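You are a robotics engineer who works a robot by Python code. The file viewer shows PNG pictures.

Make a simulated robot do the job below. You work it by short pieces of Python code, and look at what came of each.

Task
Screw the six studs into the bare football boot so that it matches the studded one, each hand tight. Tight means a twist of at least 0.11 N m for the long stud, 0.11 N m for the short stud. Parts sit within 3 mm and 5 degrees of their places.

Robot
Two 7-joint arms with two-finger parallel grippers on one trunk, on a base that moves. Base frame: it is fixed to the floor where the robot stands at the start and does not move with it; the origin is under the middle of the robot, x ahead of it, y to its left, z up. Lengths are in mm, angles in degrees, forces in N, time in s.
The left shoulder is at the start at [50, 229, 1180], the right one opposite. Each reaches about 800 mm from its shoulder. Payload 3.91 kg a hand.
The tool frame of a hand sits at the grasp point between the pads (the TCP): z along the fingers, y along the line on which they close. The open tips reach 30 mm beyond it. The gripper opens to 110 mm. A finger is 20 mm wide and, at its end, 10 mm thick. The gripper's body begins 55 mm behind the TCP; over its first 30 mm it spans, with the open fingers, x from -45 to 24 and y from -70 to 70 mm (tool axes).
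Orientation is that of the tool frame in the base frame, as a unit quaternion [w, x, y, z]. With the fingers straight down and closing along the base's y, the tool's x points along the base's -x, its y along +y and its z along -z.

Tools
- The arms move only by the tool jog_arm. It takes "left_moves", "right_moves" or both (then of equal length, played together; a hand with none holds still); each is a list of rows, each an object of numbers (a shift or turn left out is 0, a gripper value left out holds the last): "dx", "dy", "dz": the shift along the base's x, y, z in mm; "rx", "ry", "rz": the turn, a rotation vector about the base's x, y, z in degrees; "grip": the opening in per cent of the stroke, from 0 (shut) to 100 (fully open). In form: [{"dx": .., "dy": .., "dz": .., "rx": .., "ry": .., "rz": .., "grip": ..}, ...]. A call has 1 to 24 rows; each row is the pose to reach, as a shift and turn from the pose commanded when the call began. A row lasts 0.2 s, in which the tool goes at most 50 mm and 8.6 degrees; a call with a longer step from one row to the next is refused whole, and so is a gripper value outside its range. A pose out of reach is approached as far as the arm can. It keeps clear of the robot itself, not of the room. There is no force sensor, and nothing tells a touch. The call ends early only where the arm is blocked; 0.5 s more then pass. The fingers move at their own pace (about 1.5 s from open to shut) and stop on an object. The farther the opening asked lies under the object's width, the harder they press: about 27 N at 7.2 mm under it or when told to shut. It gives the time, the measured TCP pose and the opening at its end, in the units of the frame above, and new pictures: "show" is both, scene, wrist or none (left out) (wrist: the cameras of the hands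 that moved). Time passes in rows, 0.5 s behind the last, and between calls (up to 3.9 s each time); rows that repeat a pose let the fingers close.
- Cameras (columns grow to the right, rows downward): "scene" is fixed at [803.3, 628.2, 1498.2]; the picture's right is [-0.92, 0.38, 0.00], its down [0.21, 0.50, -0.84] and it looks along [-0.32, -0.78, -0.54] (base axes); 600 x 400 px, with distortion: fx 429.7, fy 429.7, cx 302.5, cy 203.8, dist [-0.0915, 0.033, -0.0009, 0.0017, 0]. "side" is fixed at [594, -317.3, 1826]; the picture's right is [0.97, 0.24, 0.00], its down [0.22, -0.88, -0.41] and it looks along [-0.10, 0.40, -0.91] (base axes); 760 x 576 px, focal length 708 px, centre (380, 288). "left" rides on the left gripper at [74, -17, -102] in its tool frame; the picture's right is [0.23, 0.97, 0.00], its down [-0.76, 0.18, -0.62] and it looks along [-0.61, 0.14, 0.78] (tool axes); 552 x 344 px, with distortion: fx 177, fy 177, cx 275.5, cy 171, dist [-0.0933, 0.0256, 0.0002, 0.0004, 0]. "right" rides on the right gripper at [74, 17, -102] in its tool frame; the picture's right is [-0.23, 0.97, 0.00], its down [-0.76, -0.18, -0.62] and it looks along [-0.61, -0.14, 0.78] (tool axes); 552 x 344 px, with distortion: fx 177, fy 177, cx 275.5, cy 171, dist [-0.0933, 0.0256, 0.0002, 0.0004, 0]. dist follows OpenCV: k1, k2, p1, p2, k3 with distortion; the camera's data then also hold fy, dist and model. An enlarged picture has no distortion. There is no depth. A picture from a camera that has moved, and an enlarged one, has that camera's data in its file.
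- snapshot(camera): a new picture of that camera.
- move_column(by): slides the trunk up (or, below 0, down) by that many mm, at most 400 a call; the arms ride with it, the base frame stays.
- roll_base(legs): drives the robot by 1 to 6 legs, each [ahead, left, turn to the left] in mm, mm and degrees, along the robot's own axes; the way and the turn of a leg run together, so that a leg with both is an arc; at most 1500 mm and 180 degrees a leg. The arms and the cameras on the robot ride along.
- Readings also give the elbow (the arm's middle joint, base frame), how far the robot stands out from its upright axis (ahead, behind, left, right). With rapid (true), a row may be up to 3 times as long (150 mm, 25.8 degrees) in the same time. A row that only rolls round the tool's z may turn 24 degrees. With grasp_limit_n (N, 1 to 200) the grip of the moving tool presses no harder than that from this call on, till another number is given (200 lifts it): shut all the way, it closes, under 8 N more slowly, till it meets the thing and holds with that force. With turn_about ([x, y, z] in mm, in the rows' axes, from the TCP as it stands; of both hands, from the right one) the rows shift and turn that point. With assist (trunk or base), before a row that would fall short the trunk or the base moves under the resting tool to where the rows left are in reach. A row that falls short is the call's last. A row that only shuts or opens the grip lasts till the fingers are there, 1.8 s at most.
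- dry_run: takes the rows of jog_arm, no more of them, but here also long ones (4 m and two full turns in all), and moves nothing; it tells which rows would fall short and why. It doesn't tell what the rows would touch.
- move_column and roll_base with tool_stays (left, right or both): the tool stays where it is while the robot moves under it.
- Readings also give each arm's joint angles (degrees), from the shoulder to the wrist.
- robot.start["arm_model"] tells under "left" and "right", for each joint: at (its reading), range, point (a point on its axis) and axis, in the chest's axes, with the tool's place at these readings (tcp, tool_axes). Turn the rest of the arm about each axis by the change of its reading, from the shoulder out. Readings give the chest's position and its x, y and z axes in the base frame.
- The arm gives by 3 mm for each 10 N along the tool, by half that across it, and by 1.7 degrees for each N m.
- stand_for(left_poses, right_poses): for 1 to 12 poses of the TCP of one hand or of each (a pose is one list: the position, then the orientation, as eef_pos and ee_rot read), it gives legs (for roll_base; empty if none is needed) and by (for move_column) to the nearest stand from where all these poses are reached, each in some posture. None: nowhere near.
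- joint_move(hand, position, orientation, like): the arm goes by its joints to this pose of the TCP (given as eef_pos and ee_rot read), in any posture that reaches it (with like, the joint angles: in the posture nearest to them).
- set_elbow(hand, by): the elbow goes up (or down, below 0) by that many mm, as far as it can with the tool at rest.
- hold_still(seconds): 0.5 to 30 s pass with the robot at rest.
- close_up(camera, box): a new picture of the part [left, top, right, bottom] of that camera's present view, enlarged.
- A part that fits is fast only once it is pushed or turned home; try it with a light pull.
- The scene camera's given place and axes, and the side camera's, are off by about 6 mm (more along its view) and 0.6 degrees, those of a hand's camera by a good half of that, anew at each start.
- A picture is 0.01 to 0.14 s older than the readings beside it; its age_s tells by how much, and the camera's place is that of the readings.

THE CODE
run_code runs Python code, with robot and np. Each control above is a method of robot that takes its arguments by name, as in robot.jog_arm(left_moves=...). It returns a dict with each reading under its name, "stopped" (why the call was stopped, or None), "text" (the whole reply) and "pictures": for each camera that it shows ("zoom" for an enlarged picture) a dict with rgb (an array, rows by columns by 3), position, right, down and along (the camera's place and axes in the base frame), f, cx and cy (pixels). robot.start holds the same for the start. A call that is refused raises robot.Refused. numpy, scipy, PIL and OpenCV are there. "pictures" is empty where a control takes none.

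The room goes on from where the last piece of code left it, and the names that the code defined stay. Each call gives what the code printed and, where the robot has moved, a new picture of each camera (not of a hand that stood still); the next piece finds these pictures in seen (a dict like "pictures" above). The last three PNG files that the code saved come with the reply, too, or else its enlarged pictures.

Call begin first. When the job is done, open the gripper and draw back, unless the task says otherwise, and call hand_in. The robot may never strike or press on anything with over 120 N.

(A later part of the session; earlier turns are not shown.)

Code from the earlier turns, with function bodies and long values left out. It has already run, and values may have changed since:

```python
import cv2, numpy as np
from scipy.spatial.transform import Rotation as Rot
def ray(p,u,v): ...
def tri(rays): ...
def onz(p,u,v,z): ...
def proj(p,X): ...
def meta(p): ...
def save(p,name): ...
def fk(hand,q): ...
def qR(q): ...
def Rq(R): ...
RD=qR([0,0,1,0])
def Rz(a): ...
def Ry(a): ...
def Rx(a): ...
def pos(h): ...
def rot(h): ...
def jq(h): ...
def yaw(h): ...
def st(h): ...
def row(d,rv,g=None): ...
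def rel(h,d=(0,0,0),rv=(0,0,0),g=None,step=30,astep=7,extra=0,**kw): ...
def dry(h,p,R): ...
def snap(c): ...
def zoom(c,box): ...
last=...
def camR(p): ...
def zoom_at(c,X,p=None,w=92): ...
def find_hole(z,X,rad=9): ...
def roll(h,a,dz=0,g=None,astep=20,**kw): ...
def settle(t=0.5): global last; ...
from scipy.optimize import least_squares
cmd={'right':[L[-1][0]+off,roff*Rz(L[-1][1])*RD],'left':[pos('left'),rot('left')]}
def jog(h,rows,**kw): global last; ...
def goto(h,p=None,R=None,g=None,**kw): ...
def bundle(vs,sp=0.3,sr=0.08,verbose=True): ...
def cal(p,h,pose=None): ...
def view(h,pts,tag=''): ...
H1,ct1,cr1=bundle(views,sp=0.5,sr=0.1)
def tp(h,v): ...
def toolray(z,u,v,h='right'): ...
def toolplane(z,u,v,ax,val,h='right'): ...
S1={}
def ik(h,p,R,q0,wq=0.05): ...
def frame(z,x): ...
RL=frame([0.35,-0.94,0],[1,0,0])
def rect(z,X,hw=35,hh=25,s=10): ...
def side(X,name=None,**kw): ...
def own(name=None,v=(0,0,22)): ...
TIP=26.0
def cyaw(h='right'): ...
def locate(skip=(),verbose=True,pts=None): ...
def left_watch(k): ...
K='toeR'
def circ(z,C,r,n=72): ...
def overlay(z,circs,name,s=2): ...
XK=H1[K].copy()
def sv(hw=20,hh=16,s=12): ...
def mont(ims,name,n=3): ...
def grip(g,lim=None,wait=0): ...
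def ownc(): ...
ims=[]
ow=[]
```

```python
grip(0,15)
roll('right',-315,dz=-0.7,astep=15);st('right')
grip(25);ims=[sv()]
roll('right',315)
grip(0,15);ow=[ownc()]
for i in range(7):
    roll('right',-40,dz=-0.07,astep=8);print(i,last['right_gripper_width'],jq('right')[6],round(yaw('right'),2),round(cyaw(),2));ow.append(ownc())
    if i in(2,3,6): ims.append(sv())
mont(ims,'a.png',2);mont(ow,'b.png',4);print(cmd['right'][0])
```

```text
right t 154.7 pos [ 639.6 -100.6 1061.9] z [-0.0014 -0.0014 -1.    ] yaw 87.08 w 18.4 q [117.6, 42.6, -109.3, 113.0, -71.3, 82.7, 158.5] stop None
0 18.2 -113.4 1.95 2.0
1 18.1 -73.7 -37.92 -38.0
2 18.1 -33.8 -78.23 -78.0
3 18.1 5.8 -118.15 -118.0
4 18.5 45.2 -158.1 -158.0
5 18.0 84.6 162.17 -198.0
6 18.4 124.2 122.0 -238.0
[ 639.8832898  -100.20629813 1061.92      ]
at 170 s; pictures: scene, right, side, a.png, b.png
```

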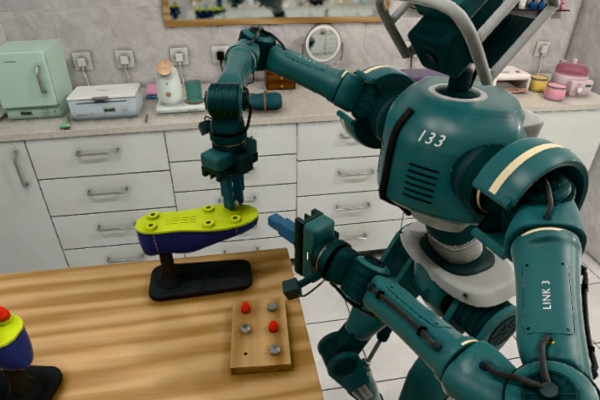

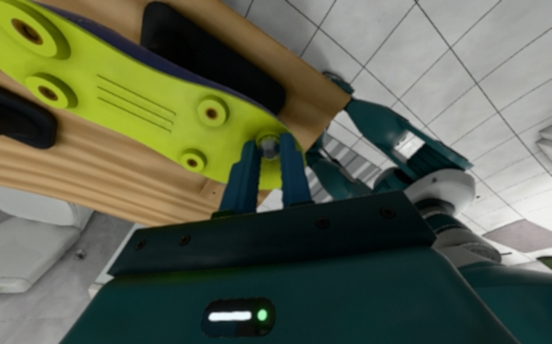

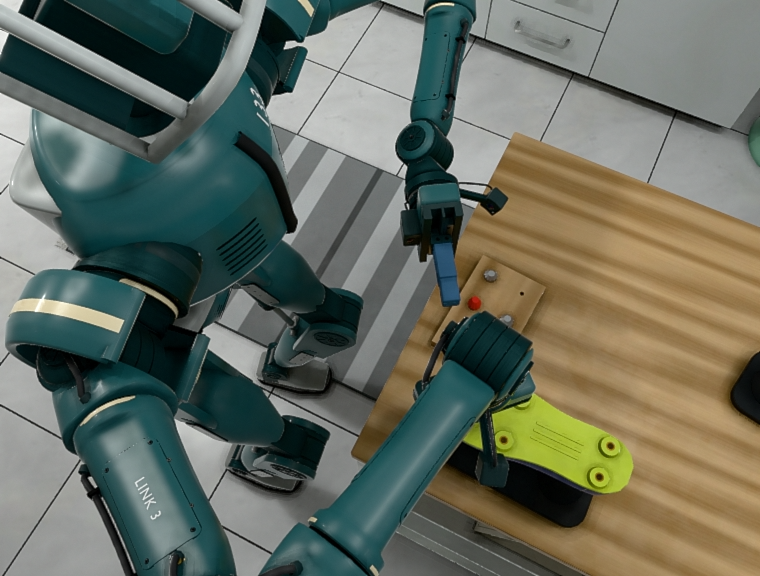

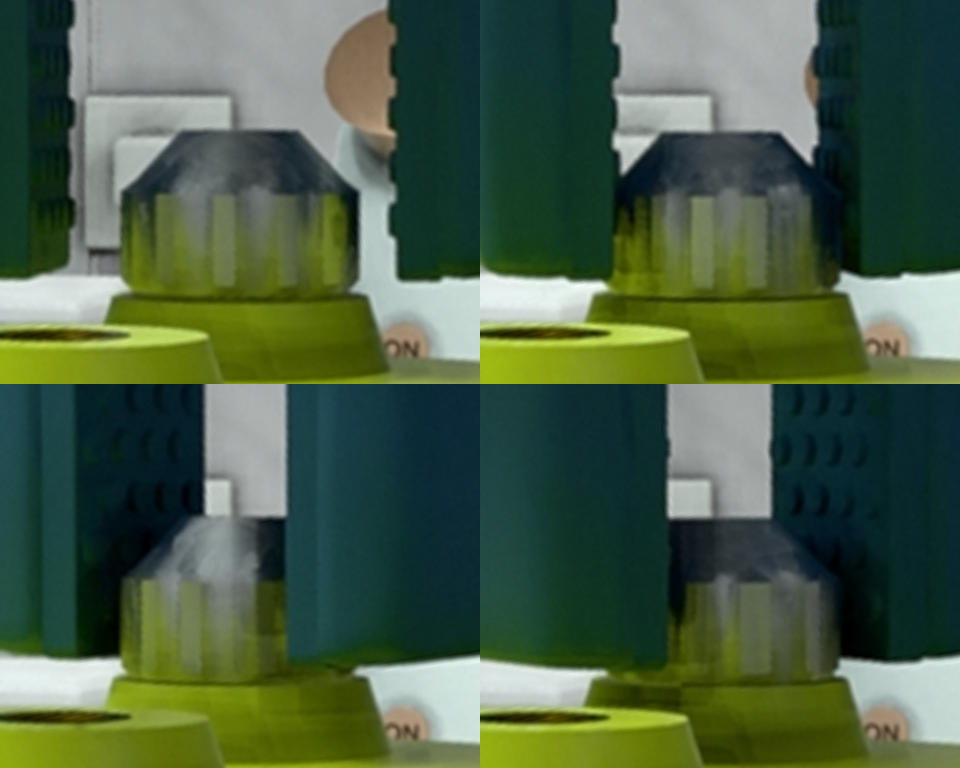

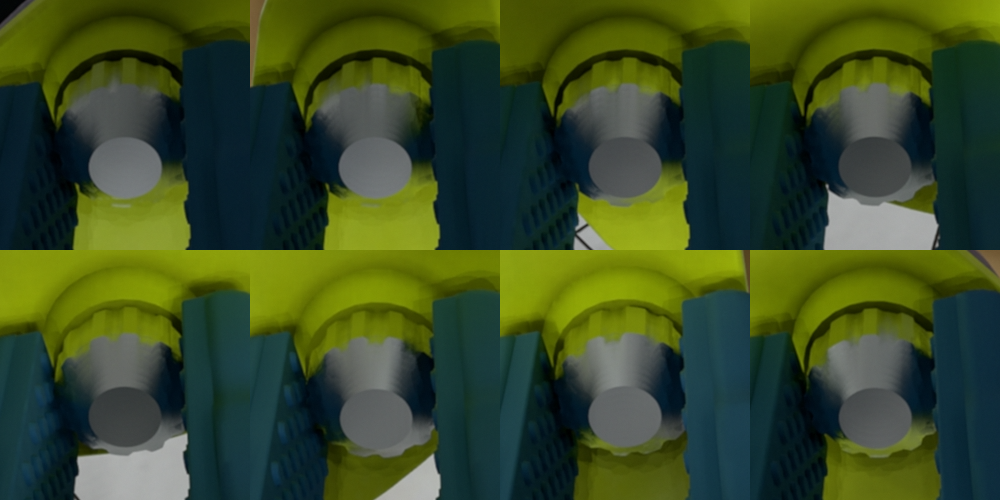

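```python
for i in range(4):
    roll('right',-5,astep=5);print(last['right_gripper_width'],jq('right')[6],round(yaw('right'),2),round(cyaw(),2));L=locate(skip=[K])
grip(25);print(last['right_gripper_width'],jq('right')[6],round(yaw('right'),2));L=locate(skip=[K])
for i in range(2):
    roll('right',-5,astep=5);print(last['right_gripper_width'],jq('right')[6],round(yaw('right'),2),round(cyaw(),2));L=locate(skip=[K])
save(sv(),'a.png')
```

```text
18.5 128.7 117.33 -243.0
holes ['midL', 'midR', 'heelL', 'heelR'] err [-0.33  0.29  0.17 -0.06 -0.02  0.39] res 0.04
18.5 133.9 112.17 -248.0
holes ['midL', 'midR', 'heelL', 'heelR'] err [-0.3   0.22  0.14 -0.06 -0.02  0.1 ] res 0.05
18.3 138.8 107.25 -253.0
holes ['midL', 'midR', 'heelL', 'heelR'] err [-0.32  0.25  0.1  -0.07 -0.04  0.2 ] res 0.06
18.2 143.6 102.5 -258.0
holes ['midL', 'midR', 'heelL', 'heelR'] err [-0.32  0.19  0.11 -0.06 -0.05  0.4 ] res 0.06
26.9 144.1 101.77
holes ['toeL', 'midL', 'midR', 'heelL', 'heelR'] err [-0.33  0.14 -0.02 -0.06 -0.04 -0.23] res 0.07
26.9 149.0 96.81 -263.0
holes ['toeL', 'midR', 'heelL', 'heelR'] err [-0.26  0.13  0.12 -0.05 -0.07 -0.09] res 0.05
26.9 154.0 91.94 -268.0
holes ['toeL', 'midR', 'heelL', 'heelR'] err [-0.18  0.18  0.24 -0.05 -0.07 -0.14] res 0.06
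at 174 s; pictures: scene, right, side, a.png
```

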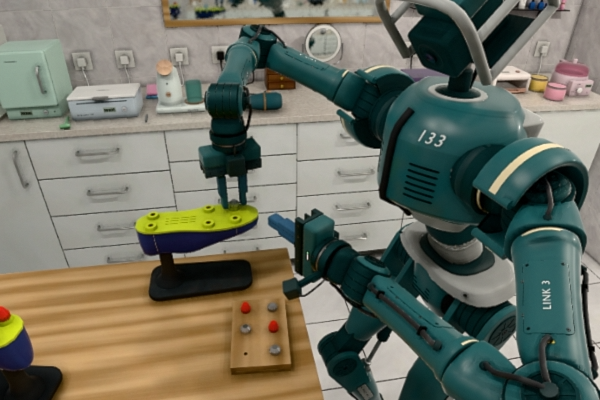

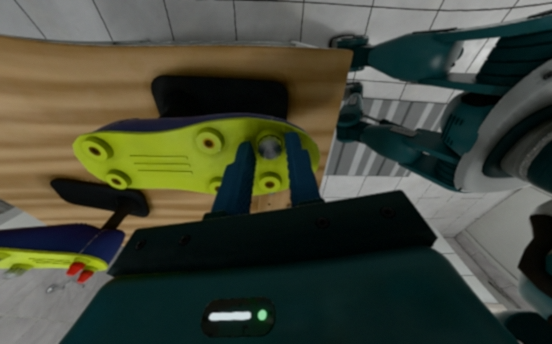

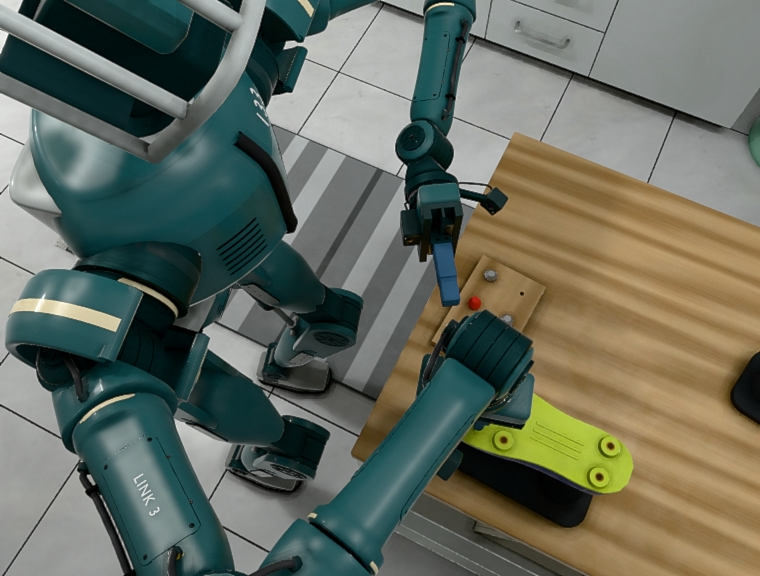

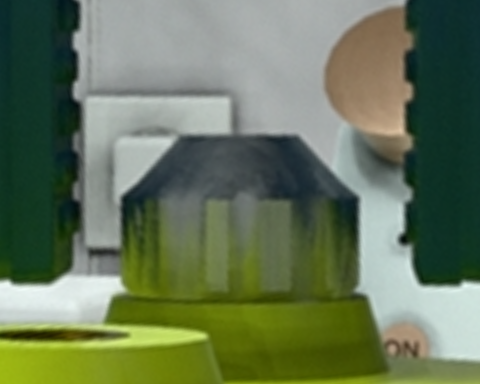

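```python
done=['toeR']
def to_tray(k,top):
    X=S1[k]
    goto('right',[*cmd['right'][0][:2],1110],step=12)
    goto('left',[620,340,1064],RL)
    goto('left',[X[0]-20,340,980],RL)
    roll('right',-105-cyaw(),g=30)
    goto('right',[X[0],X[1],1110],Rz(-105)*RD)
    goto('right',[X[0],X[1],top+TIP+12],step=20);settle();st('right');st('left')
    zs=side([X[0],X[1],top],'a.png');zo=own('b.png',(0,0,30));print(proj(zo,[X[0],X[1],top]))
    return zo
zo=to_tray('g4',897)
```

```text
right t 186.5 pos [646.1 160.  934.4] z [-4.0e-04 -2.8e-03 -1.0e+00] yaw -104.86 w 33.1 q [91.8, -3.6, -103.2, 80.6, -86.1, 77.2, 8.2] stop None
left t 186.5 pos [627.7 339.5 980.9] z [ 0.3495 -0.9369  0.0067] yaw -159.39 w 0.0 q [78.7, 83.2, -117.7, 102.9, 19.5, 56.3, -47.1] stop None
[279.73482332 149.14157348]
at 186 s; pictures: scene, right, left, side, a.png, b.png
```

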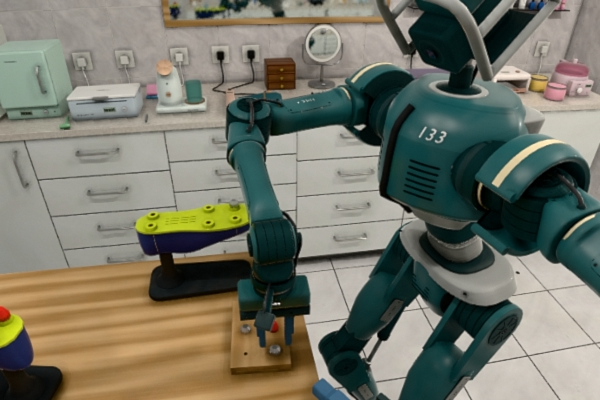

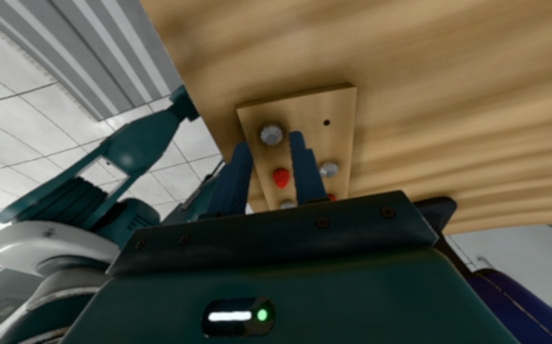

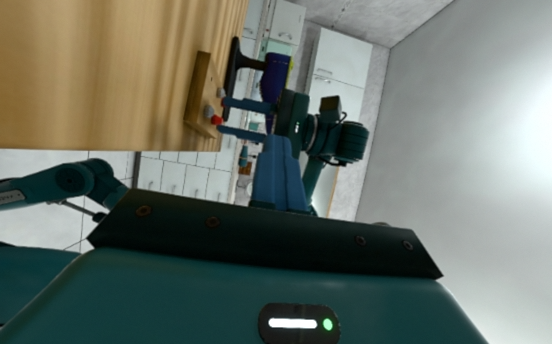

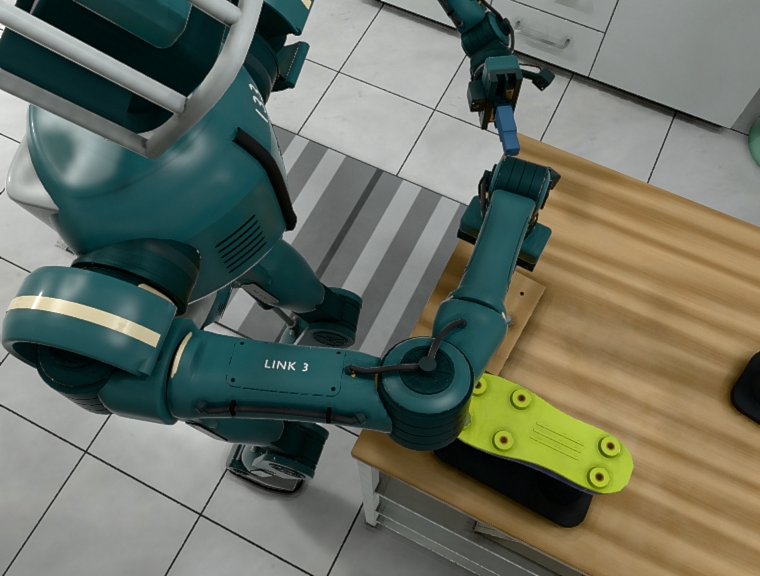

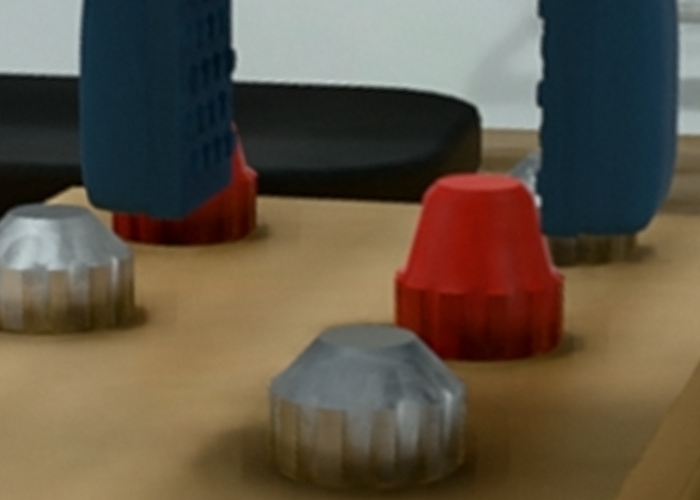

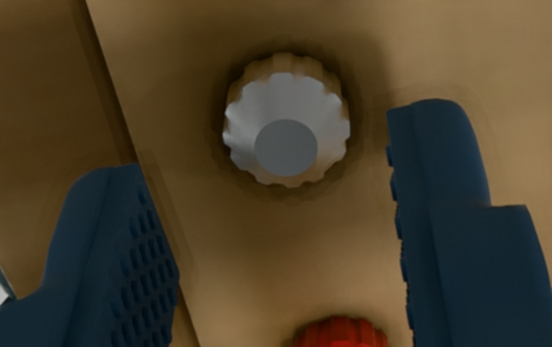

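```python
def clearance():
    ch=np.array(last['chest position']);CA=np.array(last['chest axes']).T
    pts=[ch+CA@p for p in fk('right',jq('right'))[2]];out=[]
    for a,b in[(pts[1],pts[3]),(pts[3],pts[5])]:
        best=1e9
        for X in H1.values():
            X=X+[0,0,20];t=np.clip((X-a)@(b-a)/((b-a)@(b-a)),0,1);best=min(best,np.linalg.norm(a+t*(b-a)-X))
        out.append(round(best))
    return out,last['right_elbow']
def centre(zo,uv,zt,znew):
    v=toolplane(zo,*uv,2,zt);X=tp('right',[v[0],v[1],0]);print('offset',v.round(2))
    goto('right',[X[0],X[1],znew],step=6);settle();st('right');print(clearance())
print(clearance())
centre(zo,(286,148),39.7,911.3)
zs=side([*S1['g4'][:2],890],'a.png');zo=own('b.png');print(proj(zo,tp('right',[0,0,16])))
```

```text
([146, 122], [590.9, -128.9, 1190.0])
offset [-0.92  0.72 39.7 ]
right t 188.0 pos [647.  159.7 911.5] z [-4.0e-04 -2.8e-03 -1.0e+00] yaw -104.86 w 33.1 q [89.5, -4.1, -105.0, 79.4, -87.8, 75.2, 7.9] stop None
([133, 107], [589.4, -125.7, 1177.7])
[277.2632839  199.30336919]
at 188 s; pictures: scene, right, side, a.png, b.png
```

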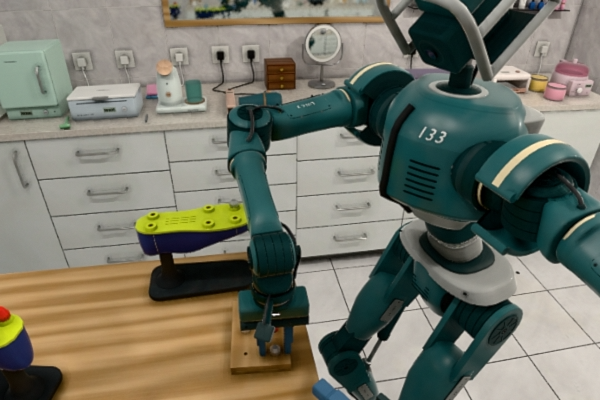

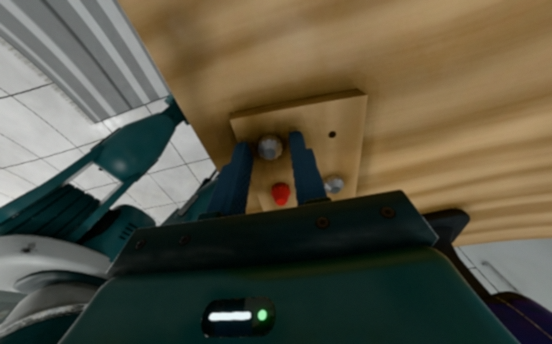

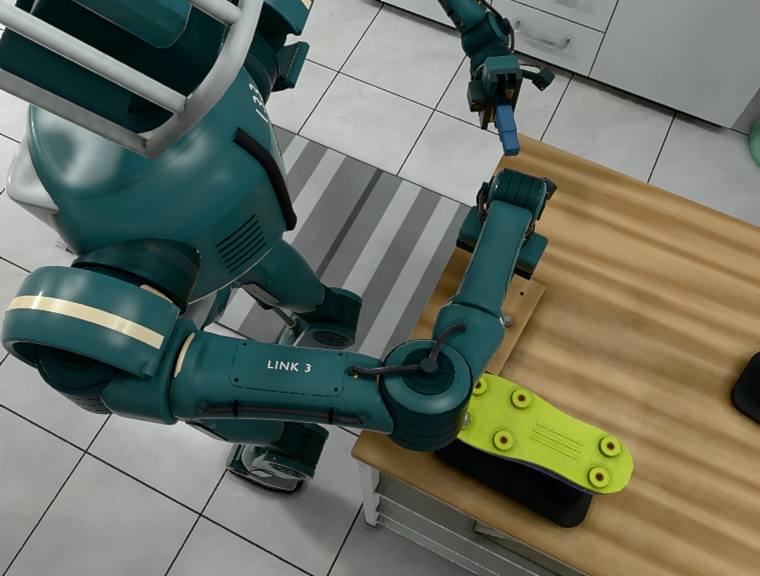

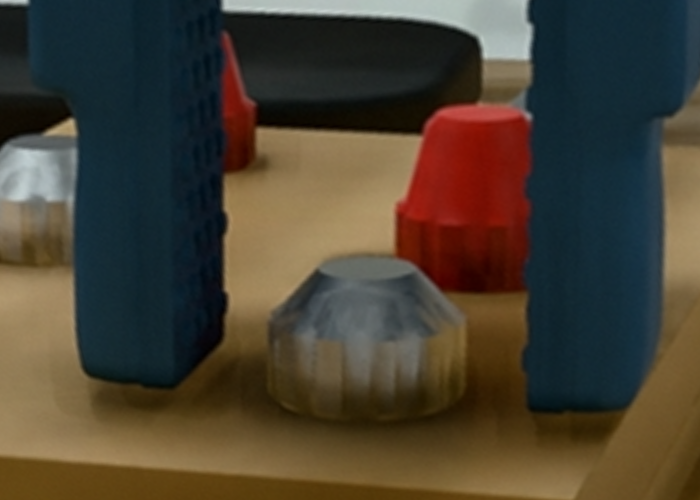

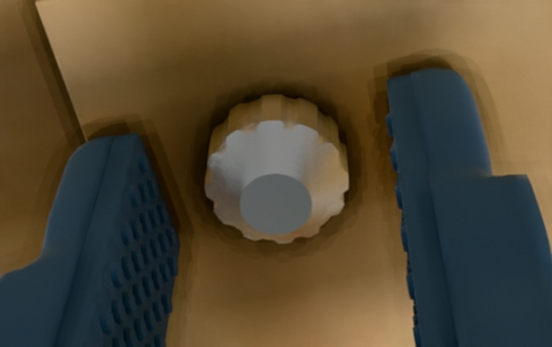

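```python
def take(dz):
    if dz: rel('right',[0,0,dz])
    grip(0,15,0.5);print('width',last['right_gripper_width']);a=ownc()
    rel('right',[0,0,12],step=2);return a
def to_boot(k,y0=40):
    global K,XK
    K=k;XK=H1[k].copy()
    goto('right',[*cmd['right'][0][:2],1112],step=20)
    goto('right',[XK[0],XK[1],1112],step=25)
    roll('right',y0-cyaw(),astep=15)
    goto('right',[XK[0],XK[1],1112],Rz(y0)*RD)
    goto('left',[620,340,1064],RL);left_watch(k)
    goto('right',[XK[0],XK[1],1073],step=8);settle();st('right');st('left')
    L=locate(skip=done+[k])
    zs=side(XK,'a.png',hw=30,hh=20,s=12);zo=own()
    overlay(zo,[(H1[j],r,(255,0,255)) for j in H1 for r in(5,10.5)],'b.png')
    return zo
a=take(-0.8);save(a,'c.png')
zo=to_boot('midR')
```

```text
width 18.6
right t 205.1 pos [ 689.2 -112.6 1074. ] z [ 1.9e-03  7.0e-04 -1.0e+00] yaw 39.88 w 18.6 q [96.0, 42.0, -83.6, 101.8, -83.6, 99.0, -159.4] stop None
left t 205.1 pos [ 639.7   38.8 1063.4] z [ 0.3495 -0.9369  0.0067] yaw -159.39 w 0.0 q [44.8, 44.0, -65.2, 124.1, 51.4, -8.9, -82.4] stop None
holes ['toeL', 'midL'] err [-0.62  0.66  0.19  0.    0.01 -0.2 ] res 0.01
at 205 s; pictures: scene, right, left, side, c.png, a.png, b.png
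```

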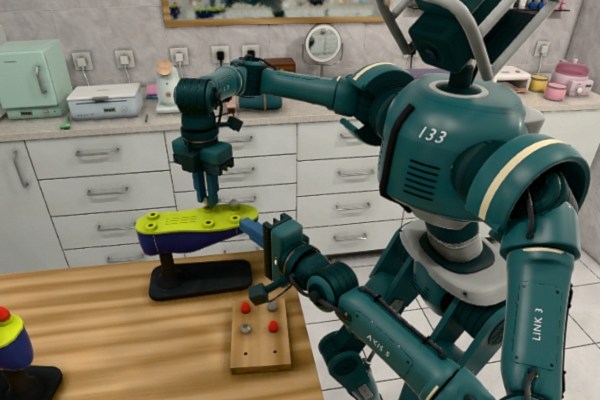

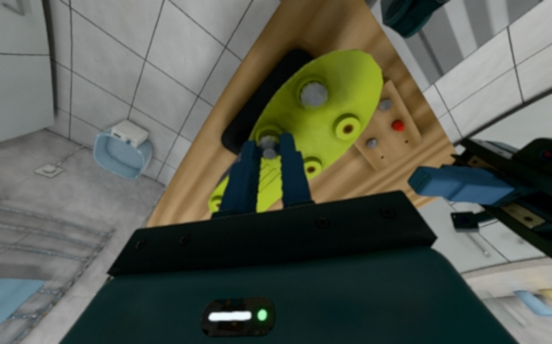

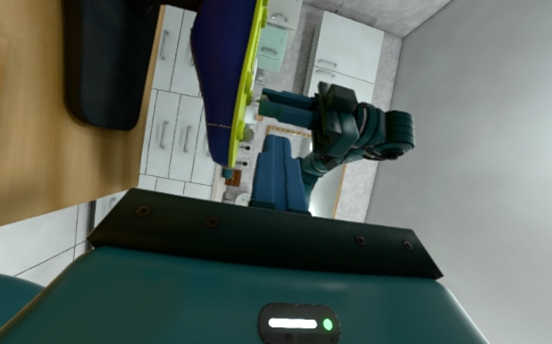

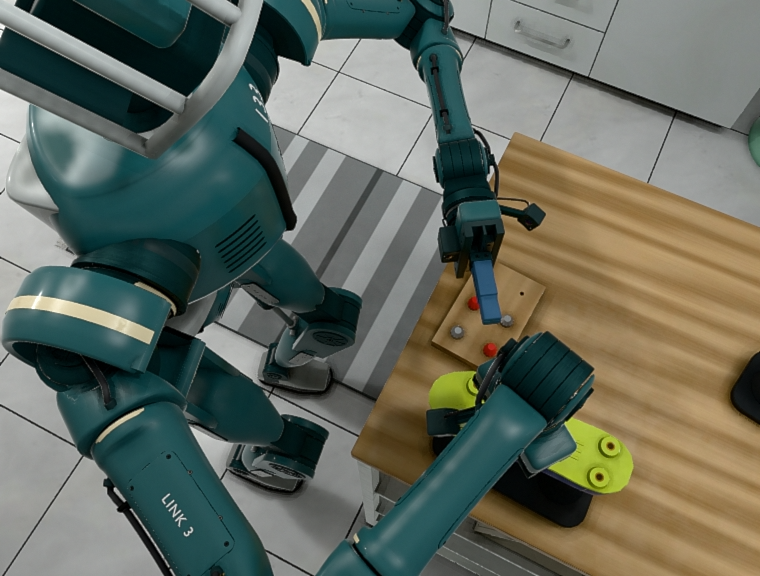

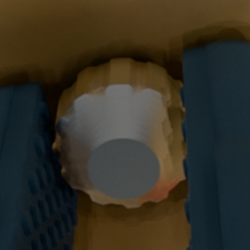

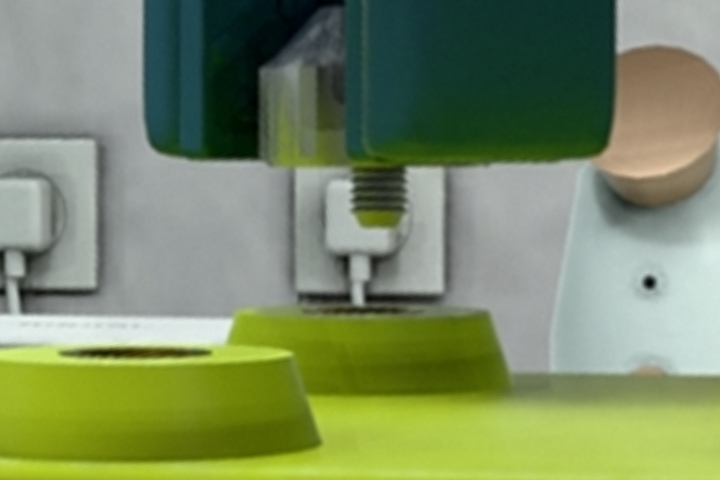

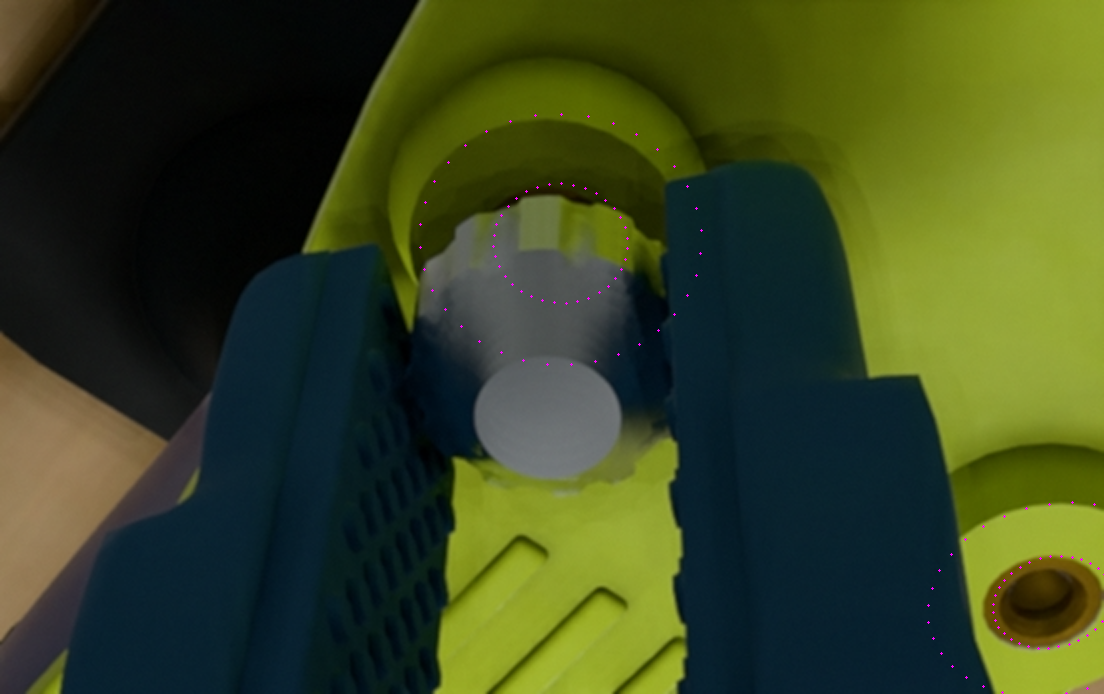

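```python
ims=[];ow=[]
for d in([1.2,-0.1,-5],[0,0,-2.5],[0,0,-1.5],[0,0,-0.8]):
    rel('right',d,step=1.5);ims.append(sv());ow.append(ownc())
st('right');mont(ims,'a.png',2);mont(ow,'b.png',4);print(cmd['right'][0])
```

```text
right t 207.4 pos [ 688.8 -112.5 1065.7] z [ 4.4e-03 -5.0e-04 -1.0e+00] yaw 39.88 w 18.6 q [95.1, 42.1, -84.0, 102.0, -84.5, 98.2, -159.5] stop None
[ 691.23306248 -112.59042337 1063.2       ]
at 207 s; pictures: scene, right, side, a.png, b.png
```

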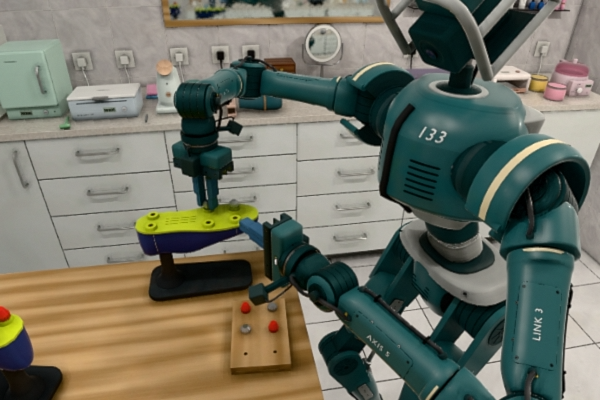

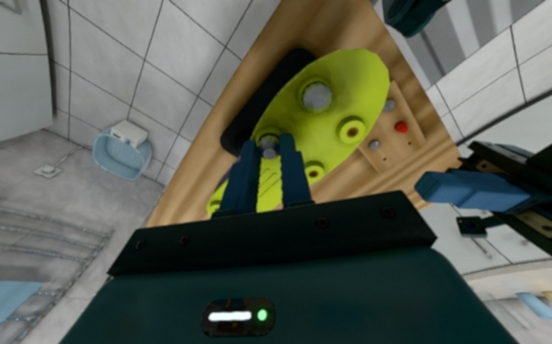

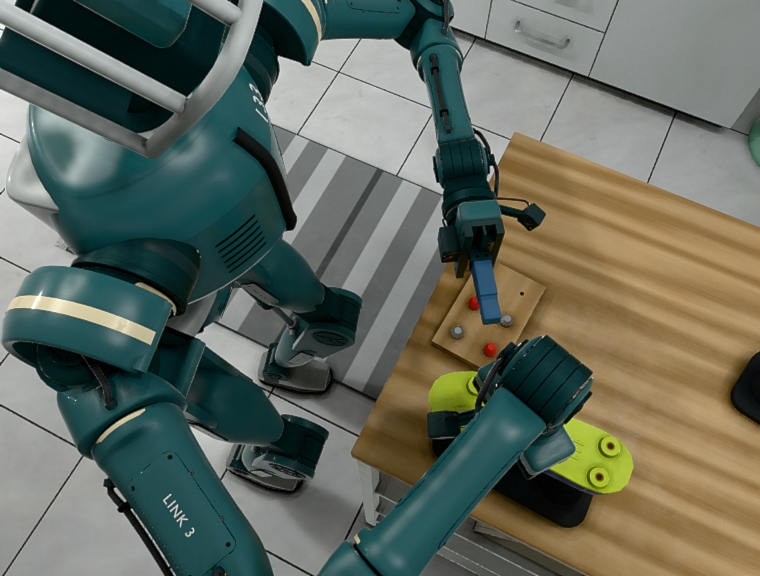

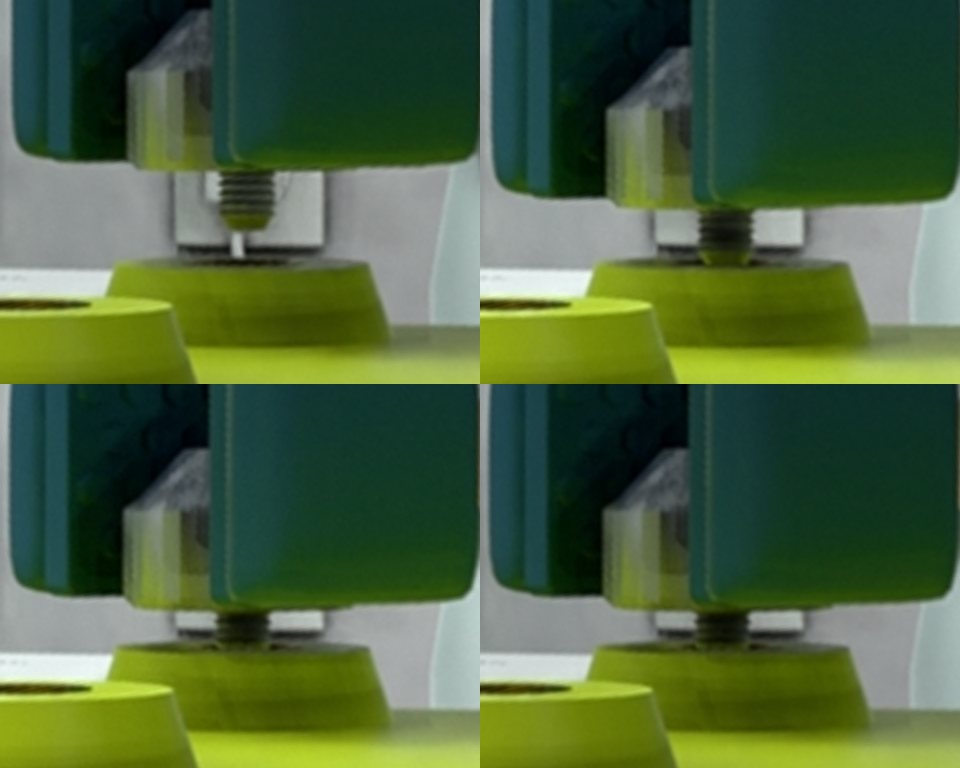

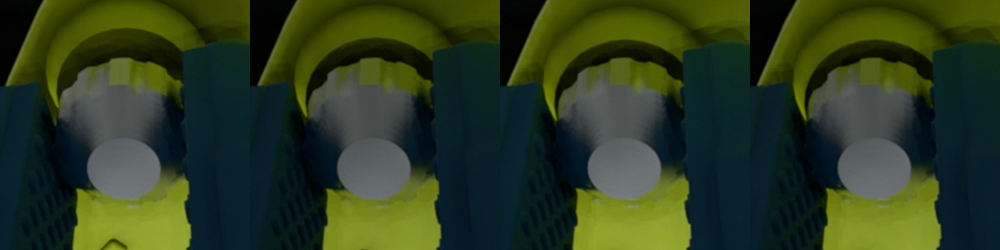

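```python
def first(a=-320,pull=2.4,back=1.5):
    ims=[sv()]
    roll('right',a,dz=-0.7,astep=14);st('right');ims.append(sv())
    rel('right',[0,0,pull],step=1);settle();ims.append(sv())
    rel('right',[0,0,-back],step=1)
    mont(ims,'a.png',3);print(cmd['right'][0])
first()
```

```text
right t 212.4 pos [ 689.2 -112.1 1064.7] z [ 0.0018  0.0041 -1.    ] yaw 80.02 w 18.6 q [105.3, 42.0, -97.8, 102.0, -78.3, 90.0, 159.0] stop None
[ 691.23306248 -112.59042337 1063.4       ]
at 214 s; pictures: scene, right, side, a.png
```

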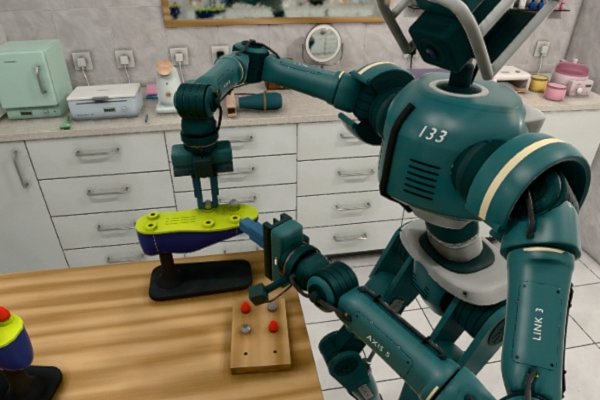

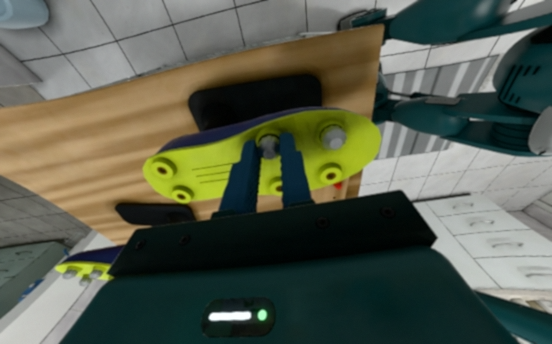

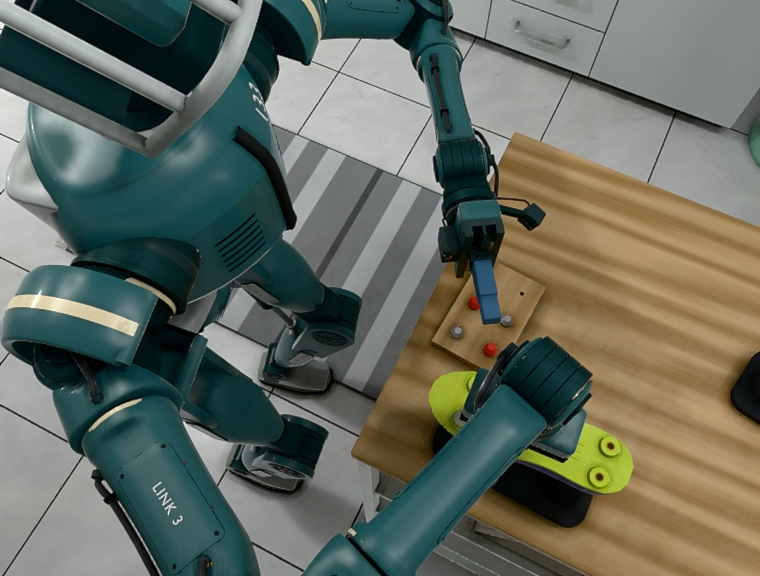

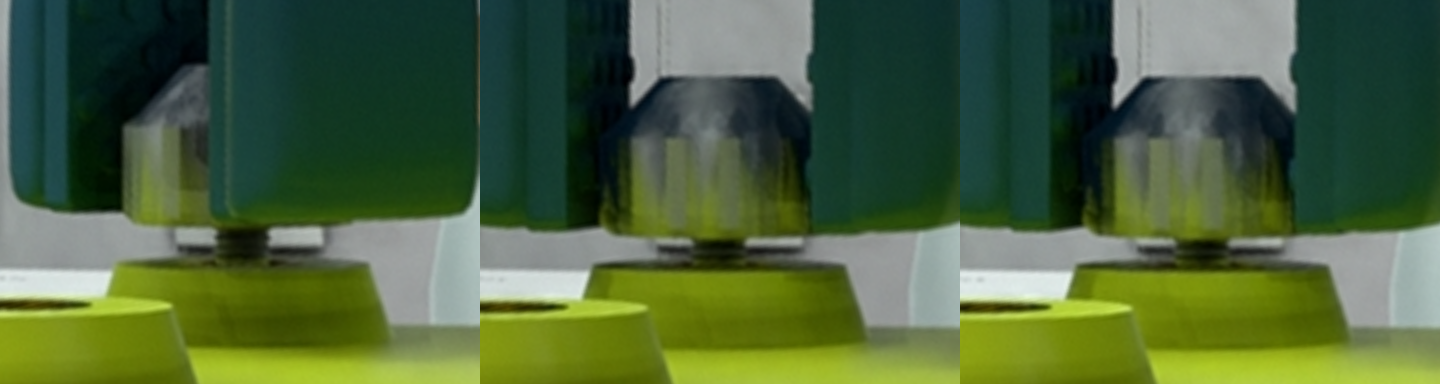

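```python
def rundown(n=3,a=320,op=25,dz0=0):
    grip(op);
    if dz0: rel('right',[0,0,dz0])
    ims=[sv()];ow=[ownc()]
    for s in range(n):
        roll('right',a);ow.append(ownc())
        grip(0,15);w0=last['right_gripper_width']
        roll('right',-a,dz=-0.71,astep=15);print(w0,last['right_gripper_width'],jq('right'),pos('right'))
        if last['stopped']: break
        grip(op);ims.append(sv())
    mont(ims,'a.png',2);mont(ow,'b.png',4);print(cmd['right'][0])
rundown(dz0=1.0)
```

```text
18.4 18.0 [102.4, 42.2, -94.4, 102.0, -80.0, 91.9, 159.2] [ 690.  -113.  1063.5]
18.3 18.3 [101.3, 42.4, -93.6, 102.4, -81.0, 91.9, 159.6] [ 689.4 -110.6 1062.8]
18.6 18.6 [100.4, 42.4, -92.8, 102.3, -81.5, 92.4, 159.7] [ 690.  -113.1 1061.9]
[ 691.23306248 -112.59042337 1062.27      ]
at 247 s; pictures: scene, right, side, a.png, b.png
```

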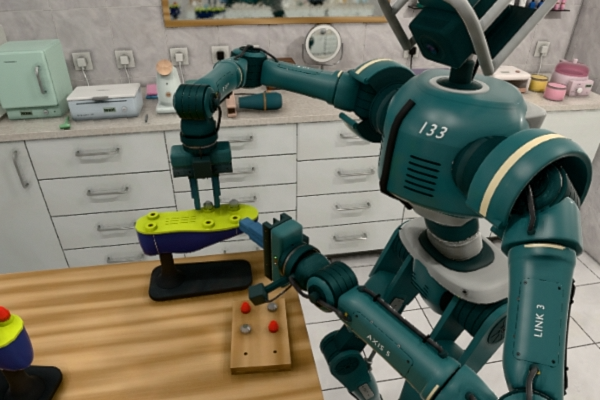

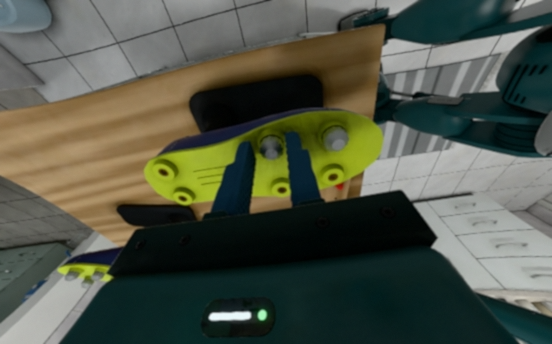

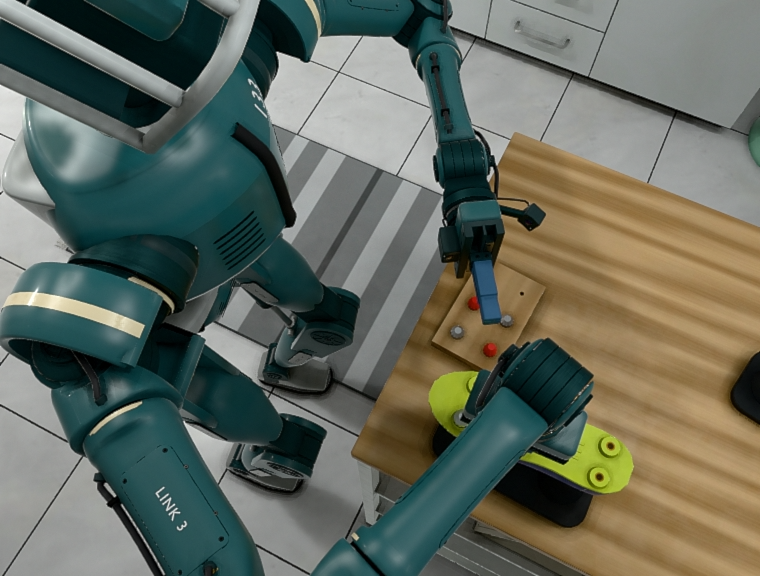

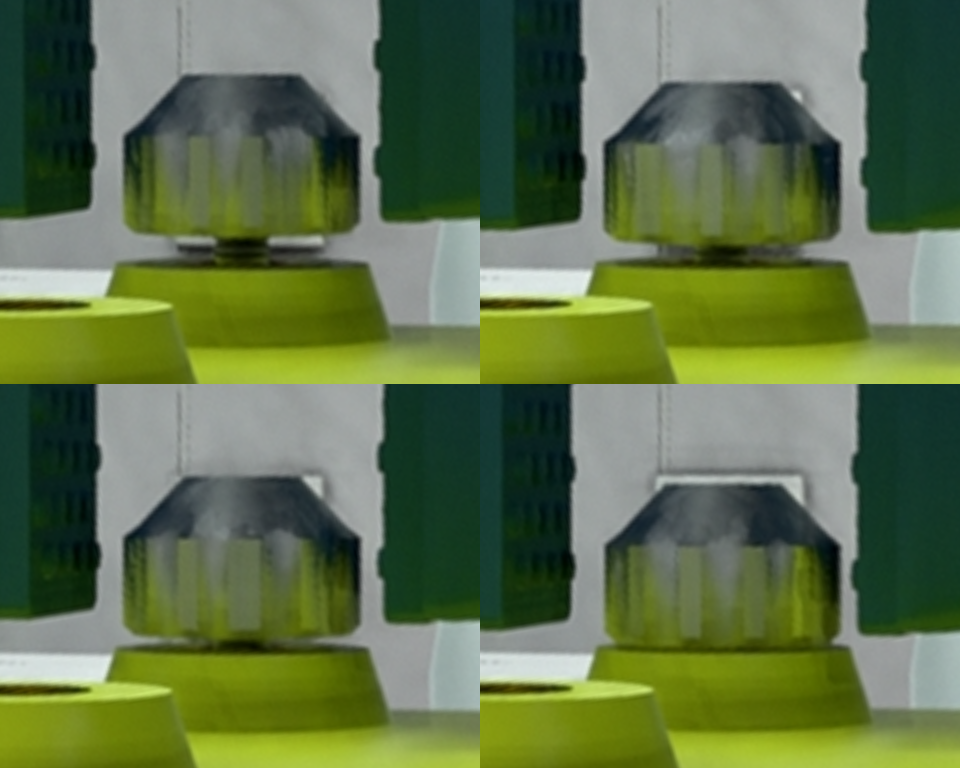

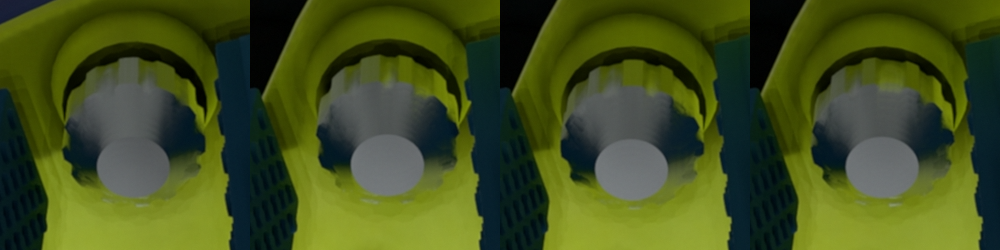

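```python
def yawshift(p1,p2):
    g1=cv2.cvtColor(p1['rgb'],cv2.COLOR_RGB2GRAY);g2=cv2.cvtColor(p2['rgb'],cv2.COLOR_RGB2GRAY)
    m=np.zeros_like(g1);m[8:185,8:-8]=255;m[110:,195:345]=0
    f=cv2.goodFeaturesToTrack(g1,200,0.01,6,mask=m)
    f2,s,e=cv2.calcOpticalFlowPyrLK(g1,g2,f,None,winSize=(15,15),maxLevel=1)
    c=cal(p1,'right');A=[];B=[]
    for a,b,ok in zip(f[:,0],f2[:,0],s[:,0]):
        if not ok: continue
        o,d=ray(c,*a);_,d2=ray(c,*b)
        if d[2]<0:
            X=o+d*(1030-o[2])/d[2]
            if 590<X[0]<850 and -150<X[1]<-20: continue
        A.append(d);B.append(d2)
    A=np.array(A);B=np.array(B)
    s=least_squares(lambda r:(Rot.from_rotvec(r,degrees=True).apply(B)-A).ravel()*177,np.zeros(3),loss='cauchy',f_scale=0.15)
    return s.x.round(2),len(A)
def tighten(a=320,op=25,steps=(120,)+(20,)*5,lim=15,back=True):
    if back: roll('right',a)
    grip(0,lim);ws=[last['right_gripper_width']];ow=[ownc()]
    for s in steps:
        roll('right',-s,dz=-0.3*s/sum(steps),astep=10 if s>30 else 5);ws.append(last['right_gripper_width']);ow.append(ownc())
    print('widths',ws);springback(op)
    mont(ow[:8],'b.png',4);save(sv(),'a.png')
def springback(op=25):
    p1=snap('right');j=jq('right')[6];grip(op);p2=snap('right')
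    r,n=yawshift(p1,p2);print('j7 spring %.1f'%(jq('right')[6]-j),'image',r,n,'-> %.2f Nm'%(-r[2]/1.7))
rel('right',[-0.7,0.3,0])
tighten(steps=(100,)+(20,)*6)
```

```text
widths [18.3, 18.3, 18.3, 18.3, 18.2, 18.3, 18.5, 18.0]
j7 spring 0.0 image [0.06 0.05 0.03] 151 -> -0.02 Nm
at 263 s; pictures: scene, right, side, b.png, a.png
```

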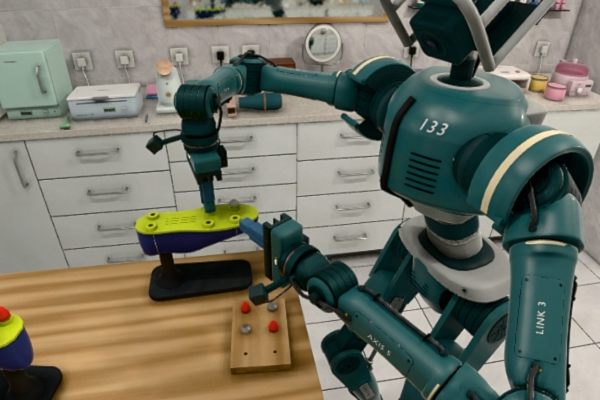

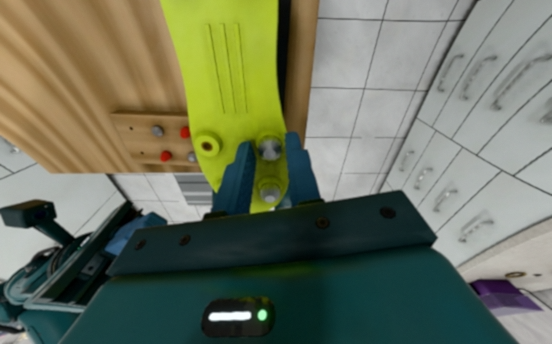

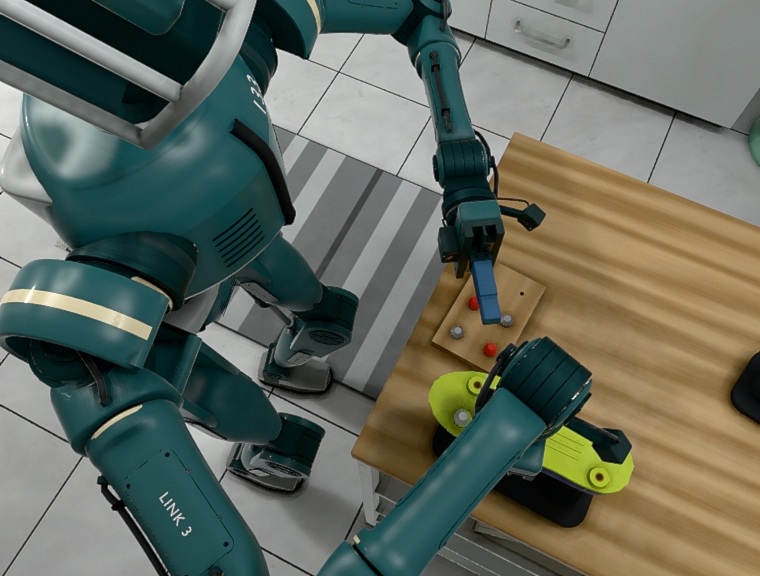

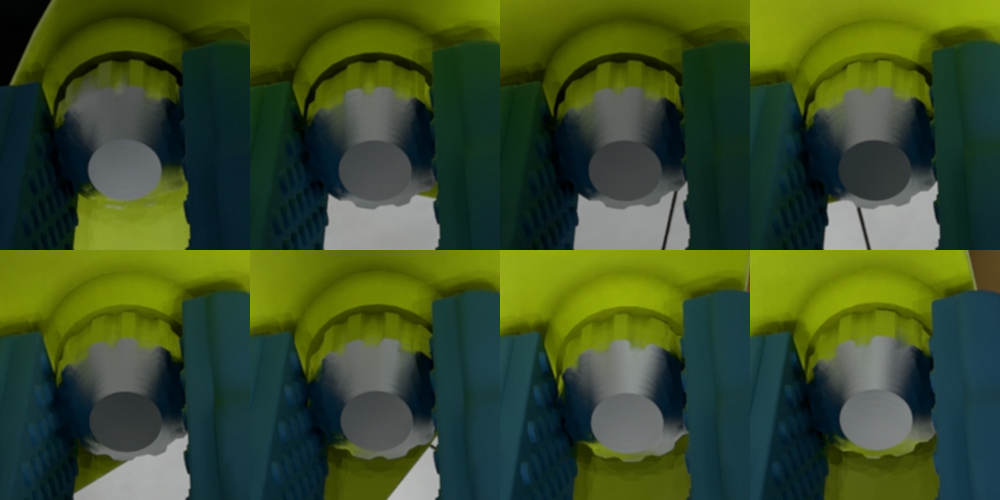

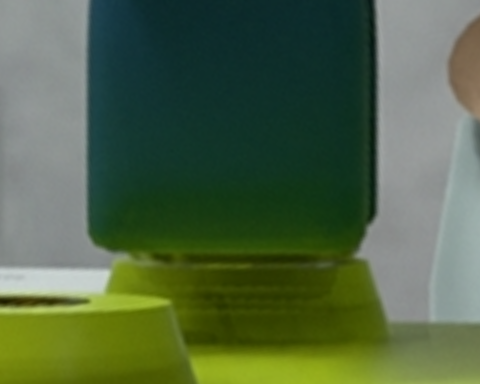

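```python
def probe(angles=(6,12,18),lim=15,op=25):
    for a in angles:
        grip(0,lim);w0=last['right_gripper_width']
        roll('right',-a,astep=3);print('turn',a,'w',w0,last['right_gripper_width'],end=' ');springback(op)
probe();save(sv(),'a.png');print(last['chest position'],jq('right'))
```

```text
turn 6 w 18.0 18.3 j7 spring 0.6 image [-0.04  0.03 -0.79] 152 -> 0.46 Nm
turn 12 w 18.5 18.5 j7 spring 0.0 image [-0.01 -0.02 -0.16] 122 -> 0.09 Nm
turn 18 w 18.0 17.9 j7 spring 0.3 image [-0.05 -0.02 -0.5 ] 118 -> 0.29 Nm
[235.4, 64.0, 1198.9] [94.5, 42.4, -86.1, 102.4, -85.2, 96.0, 96.0]
at 271 s; pictures: scene, right, side, a.png
```

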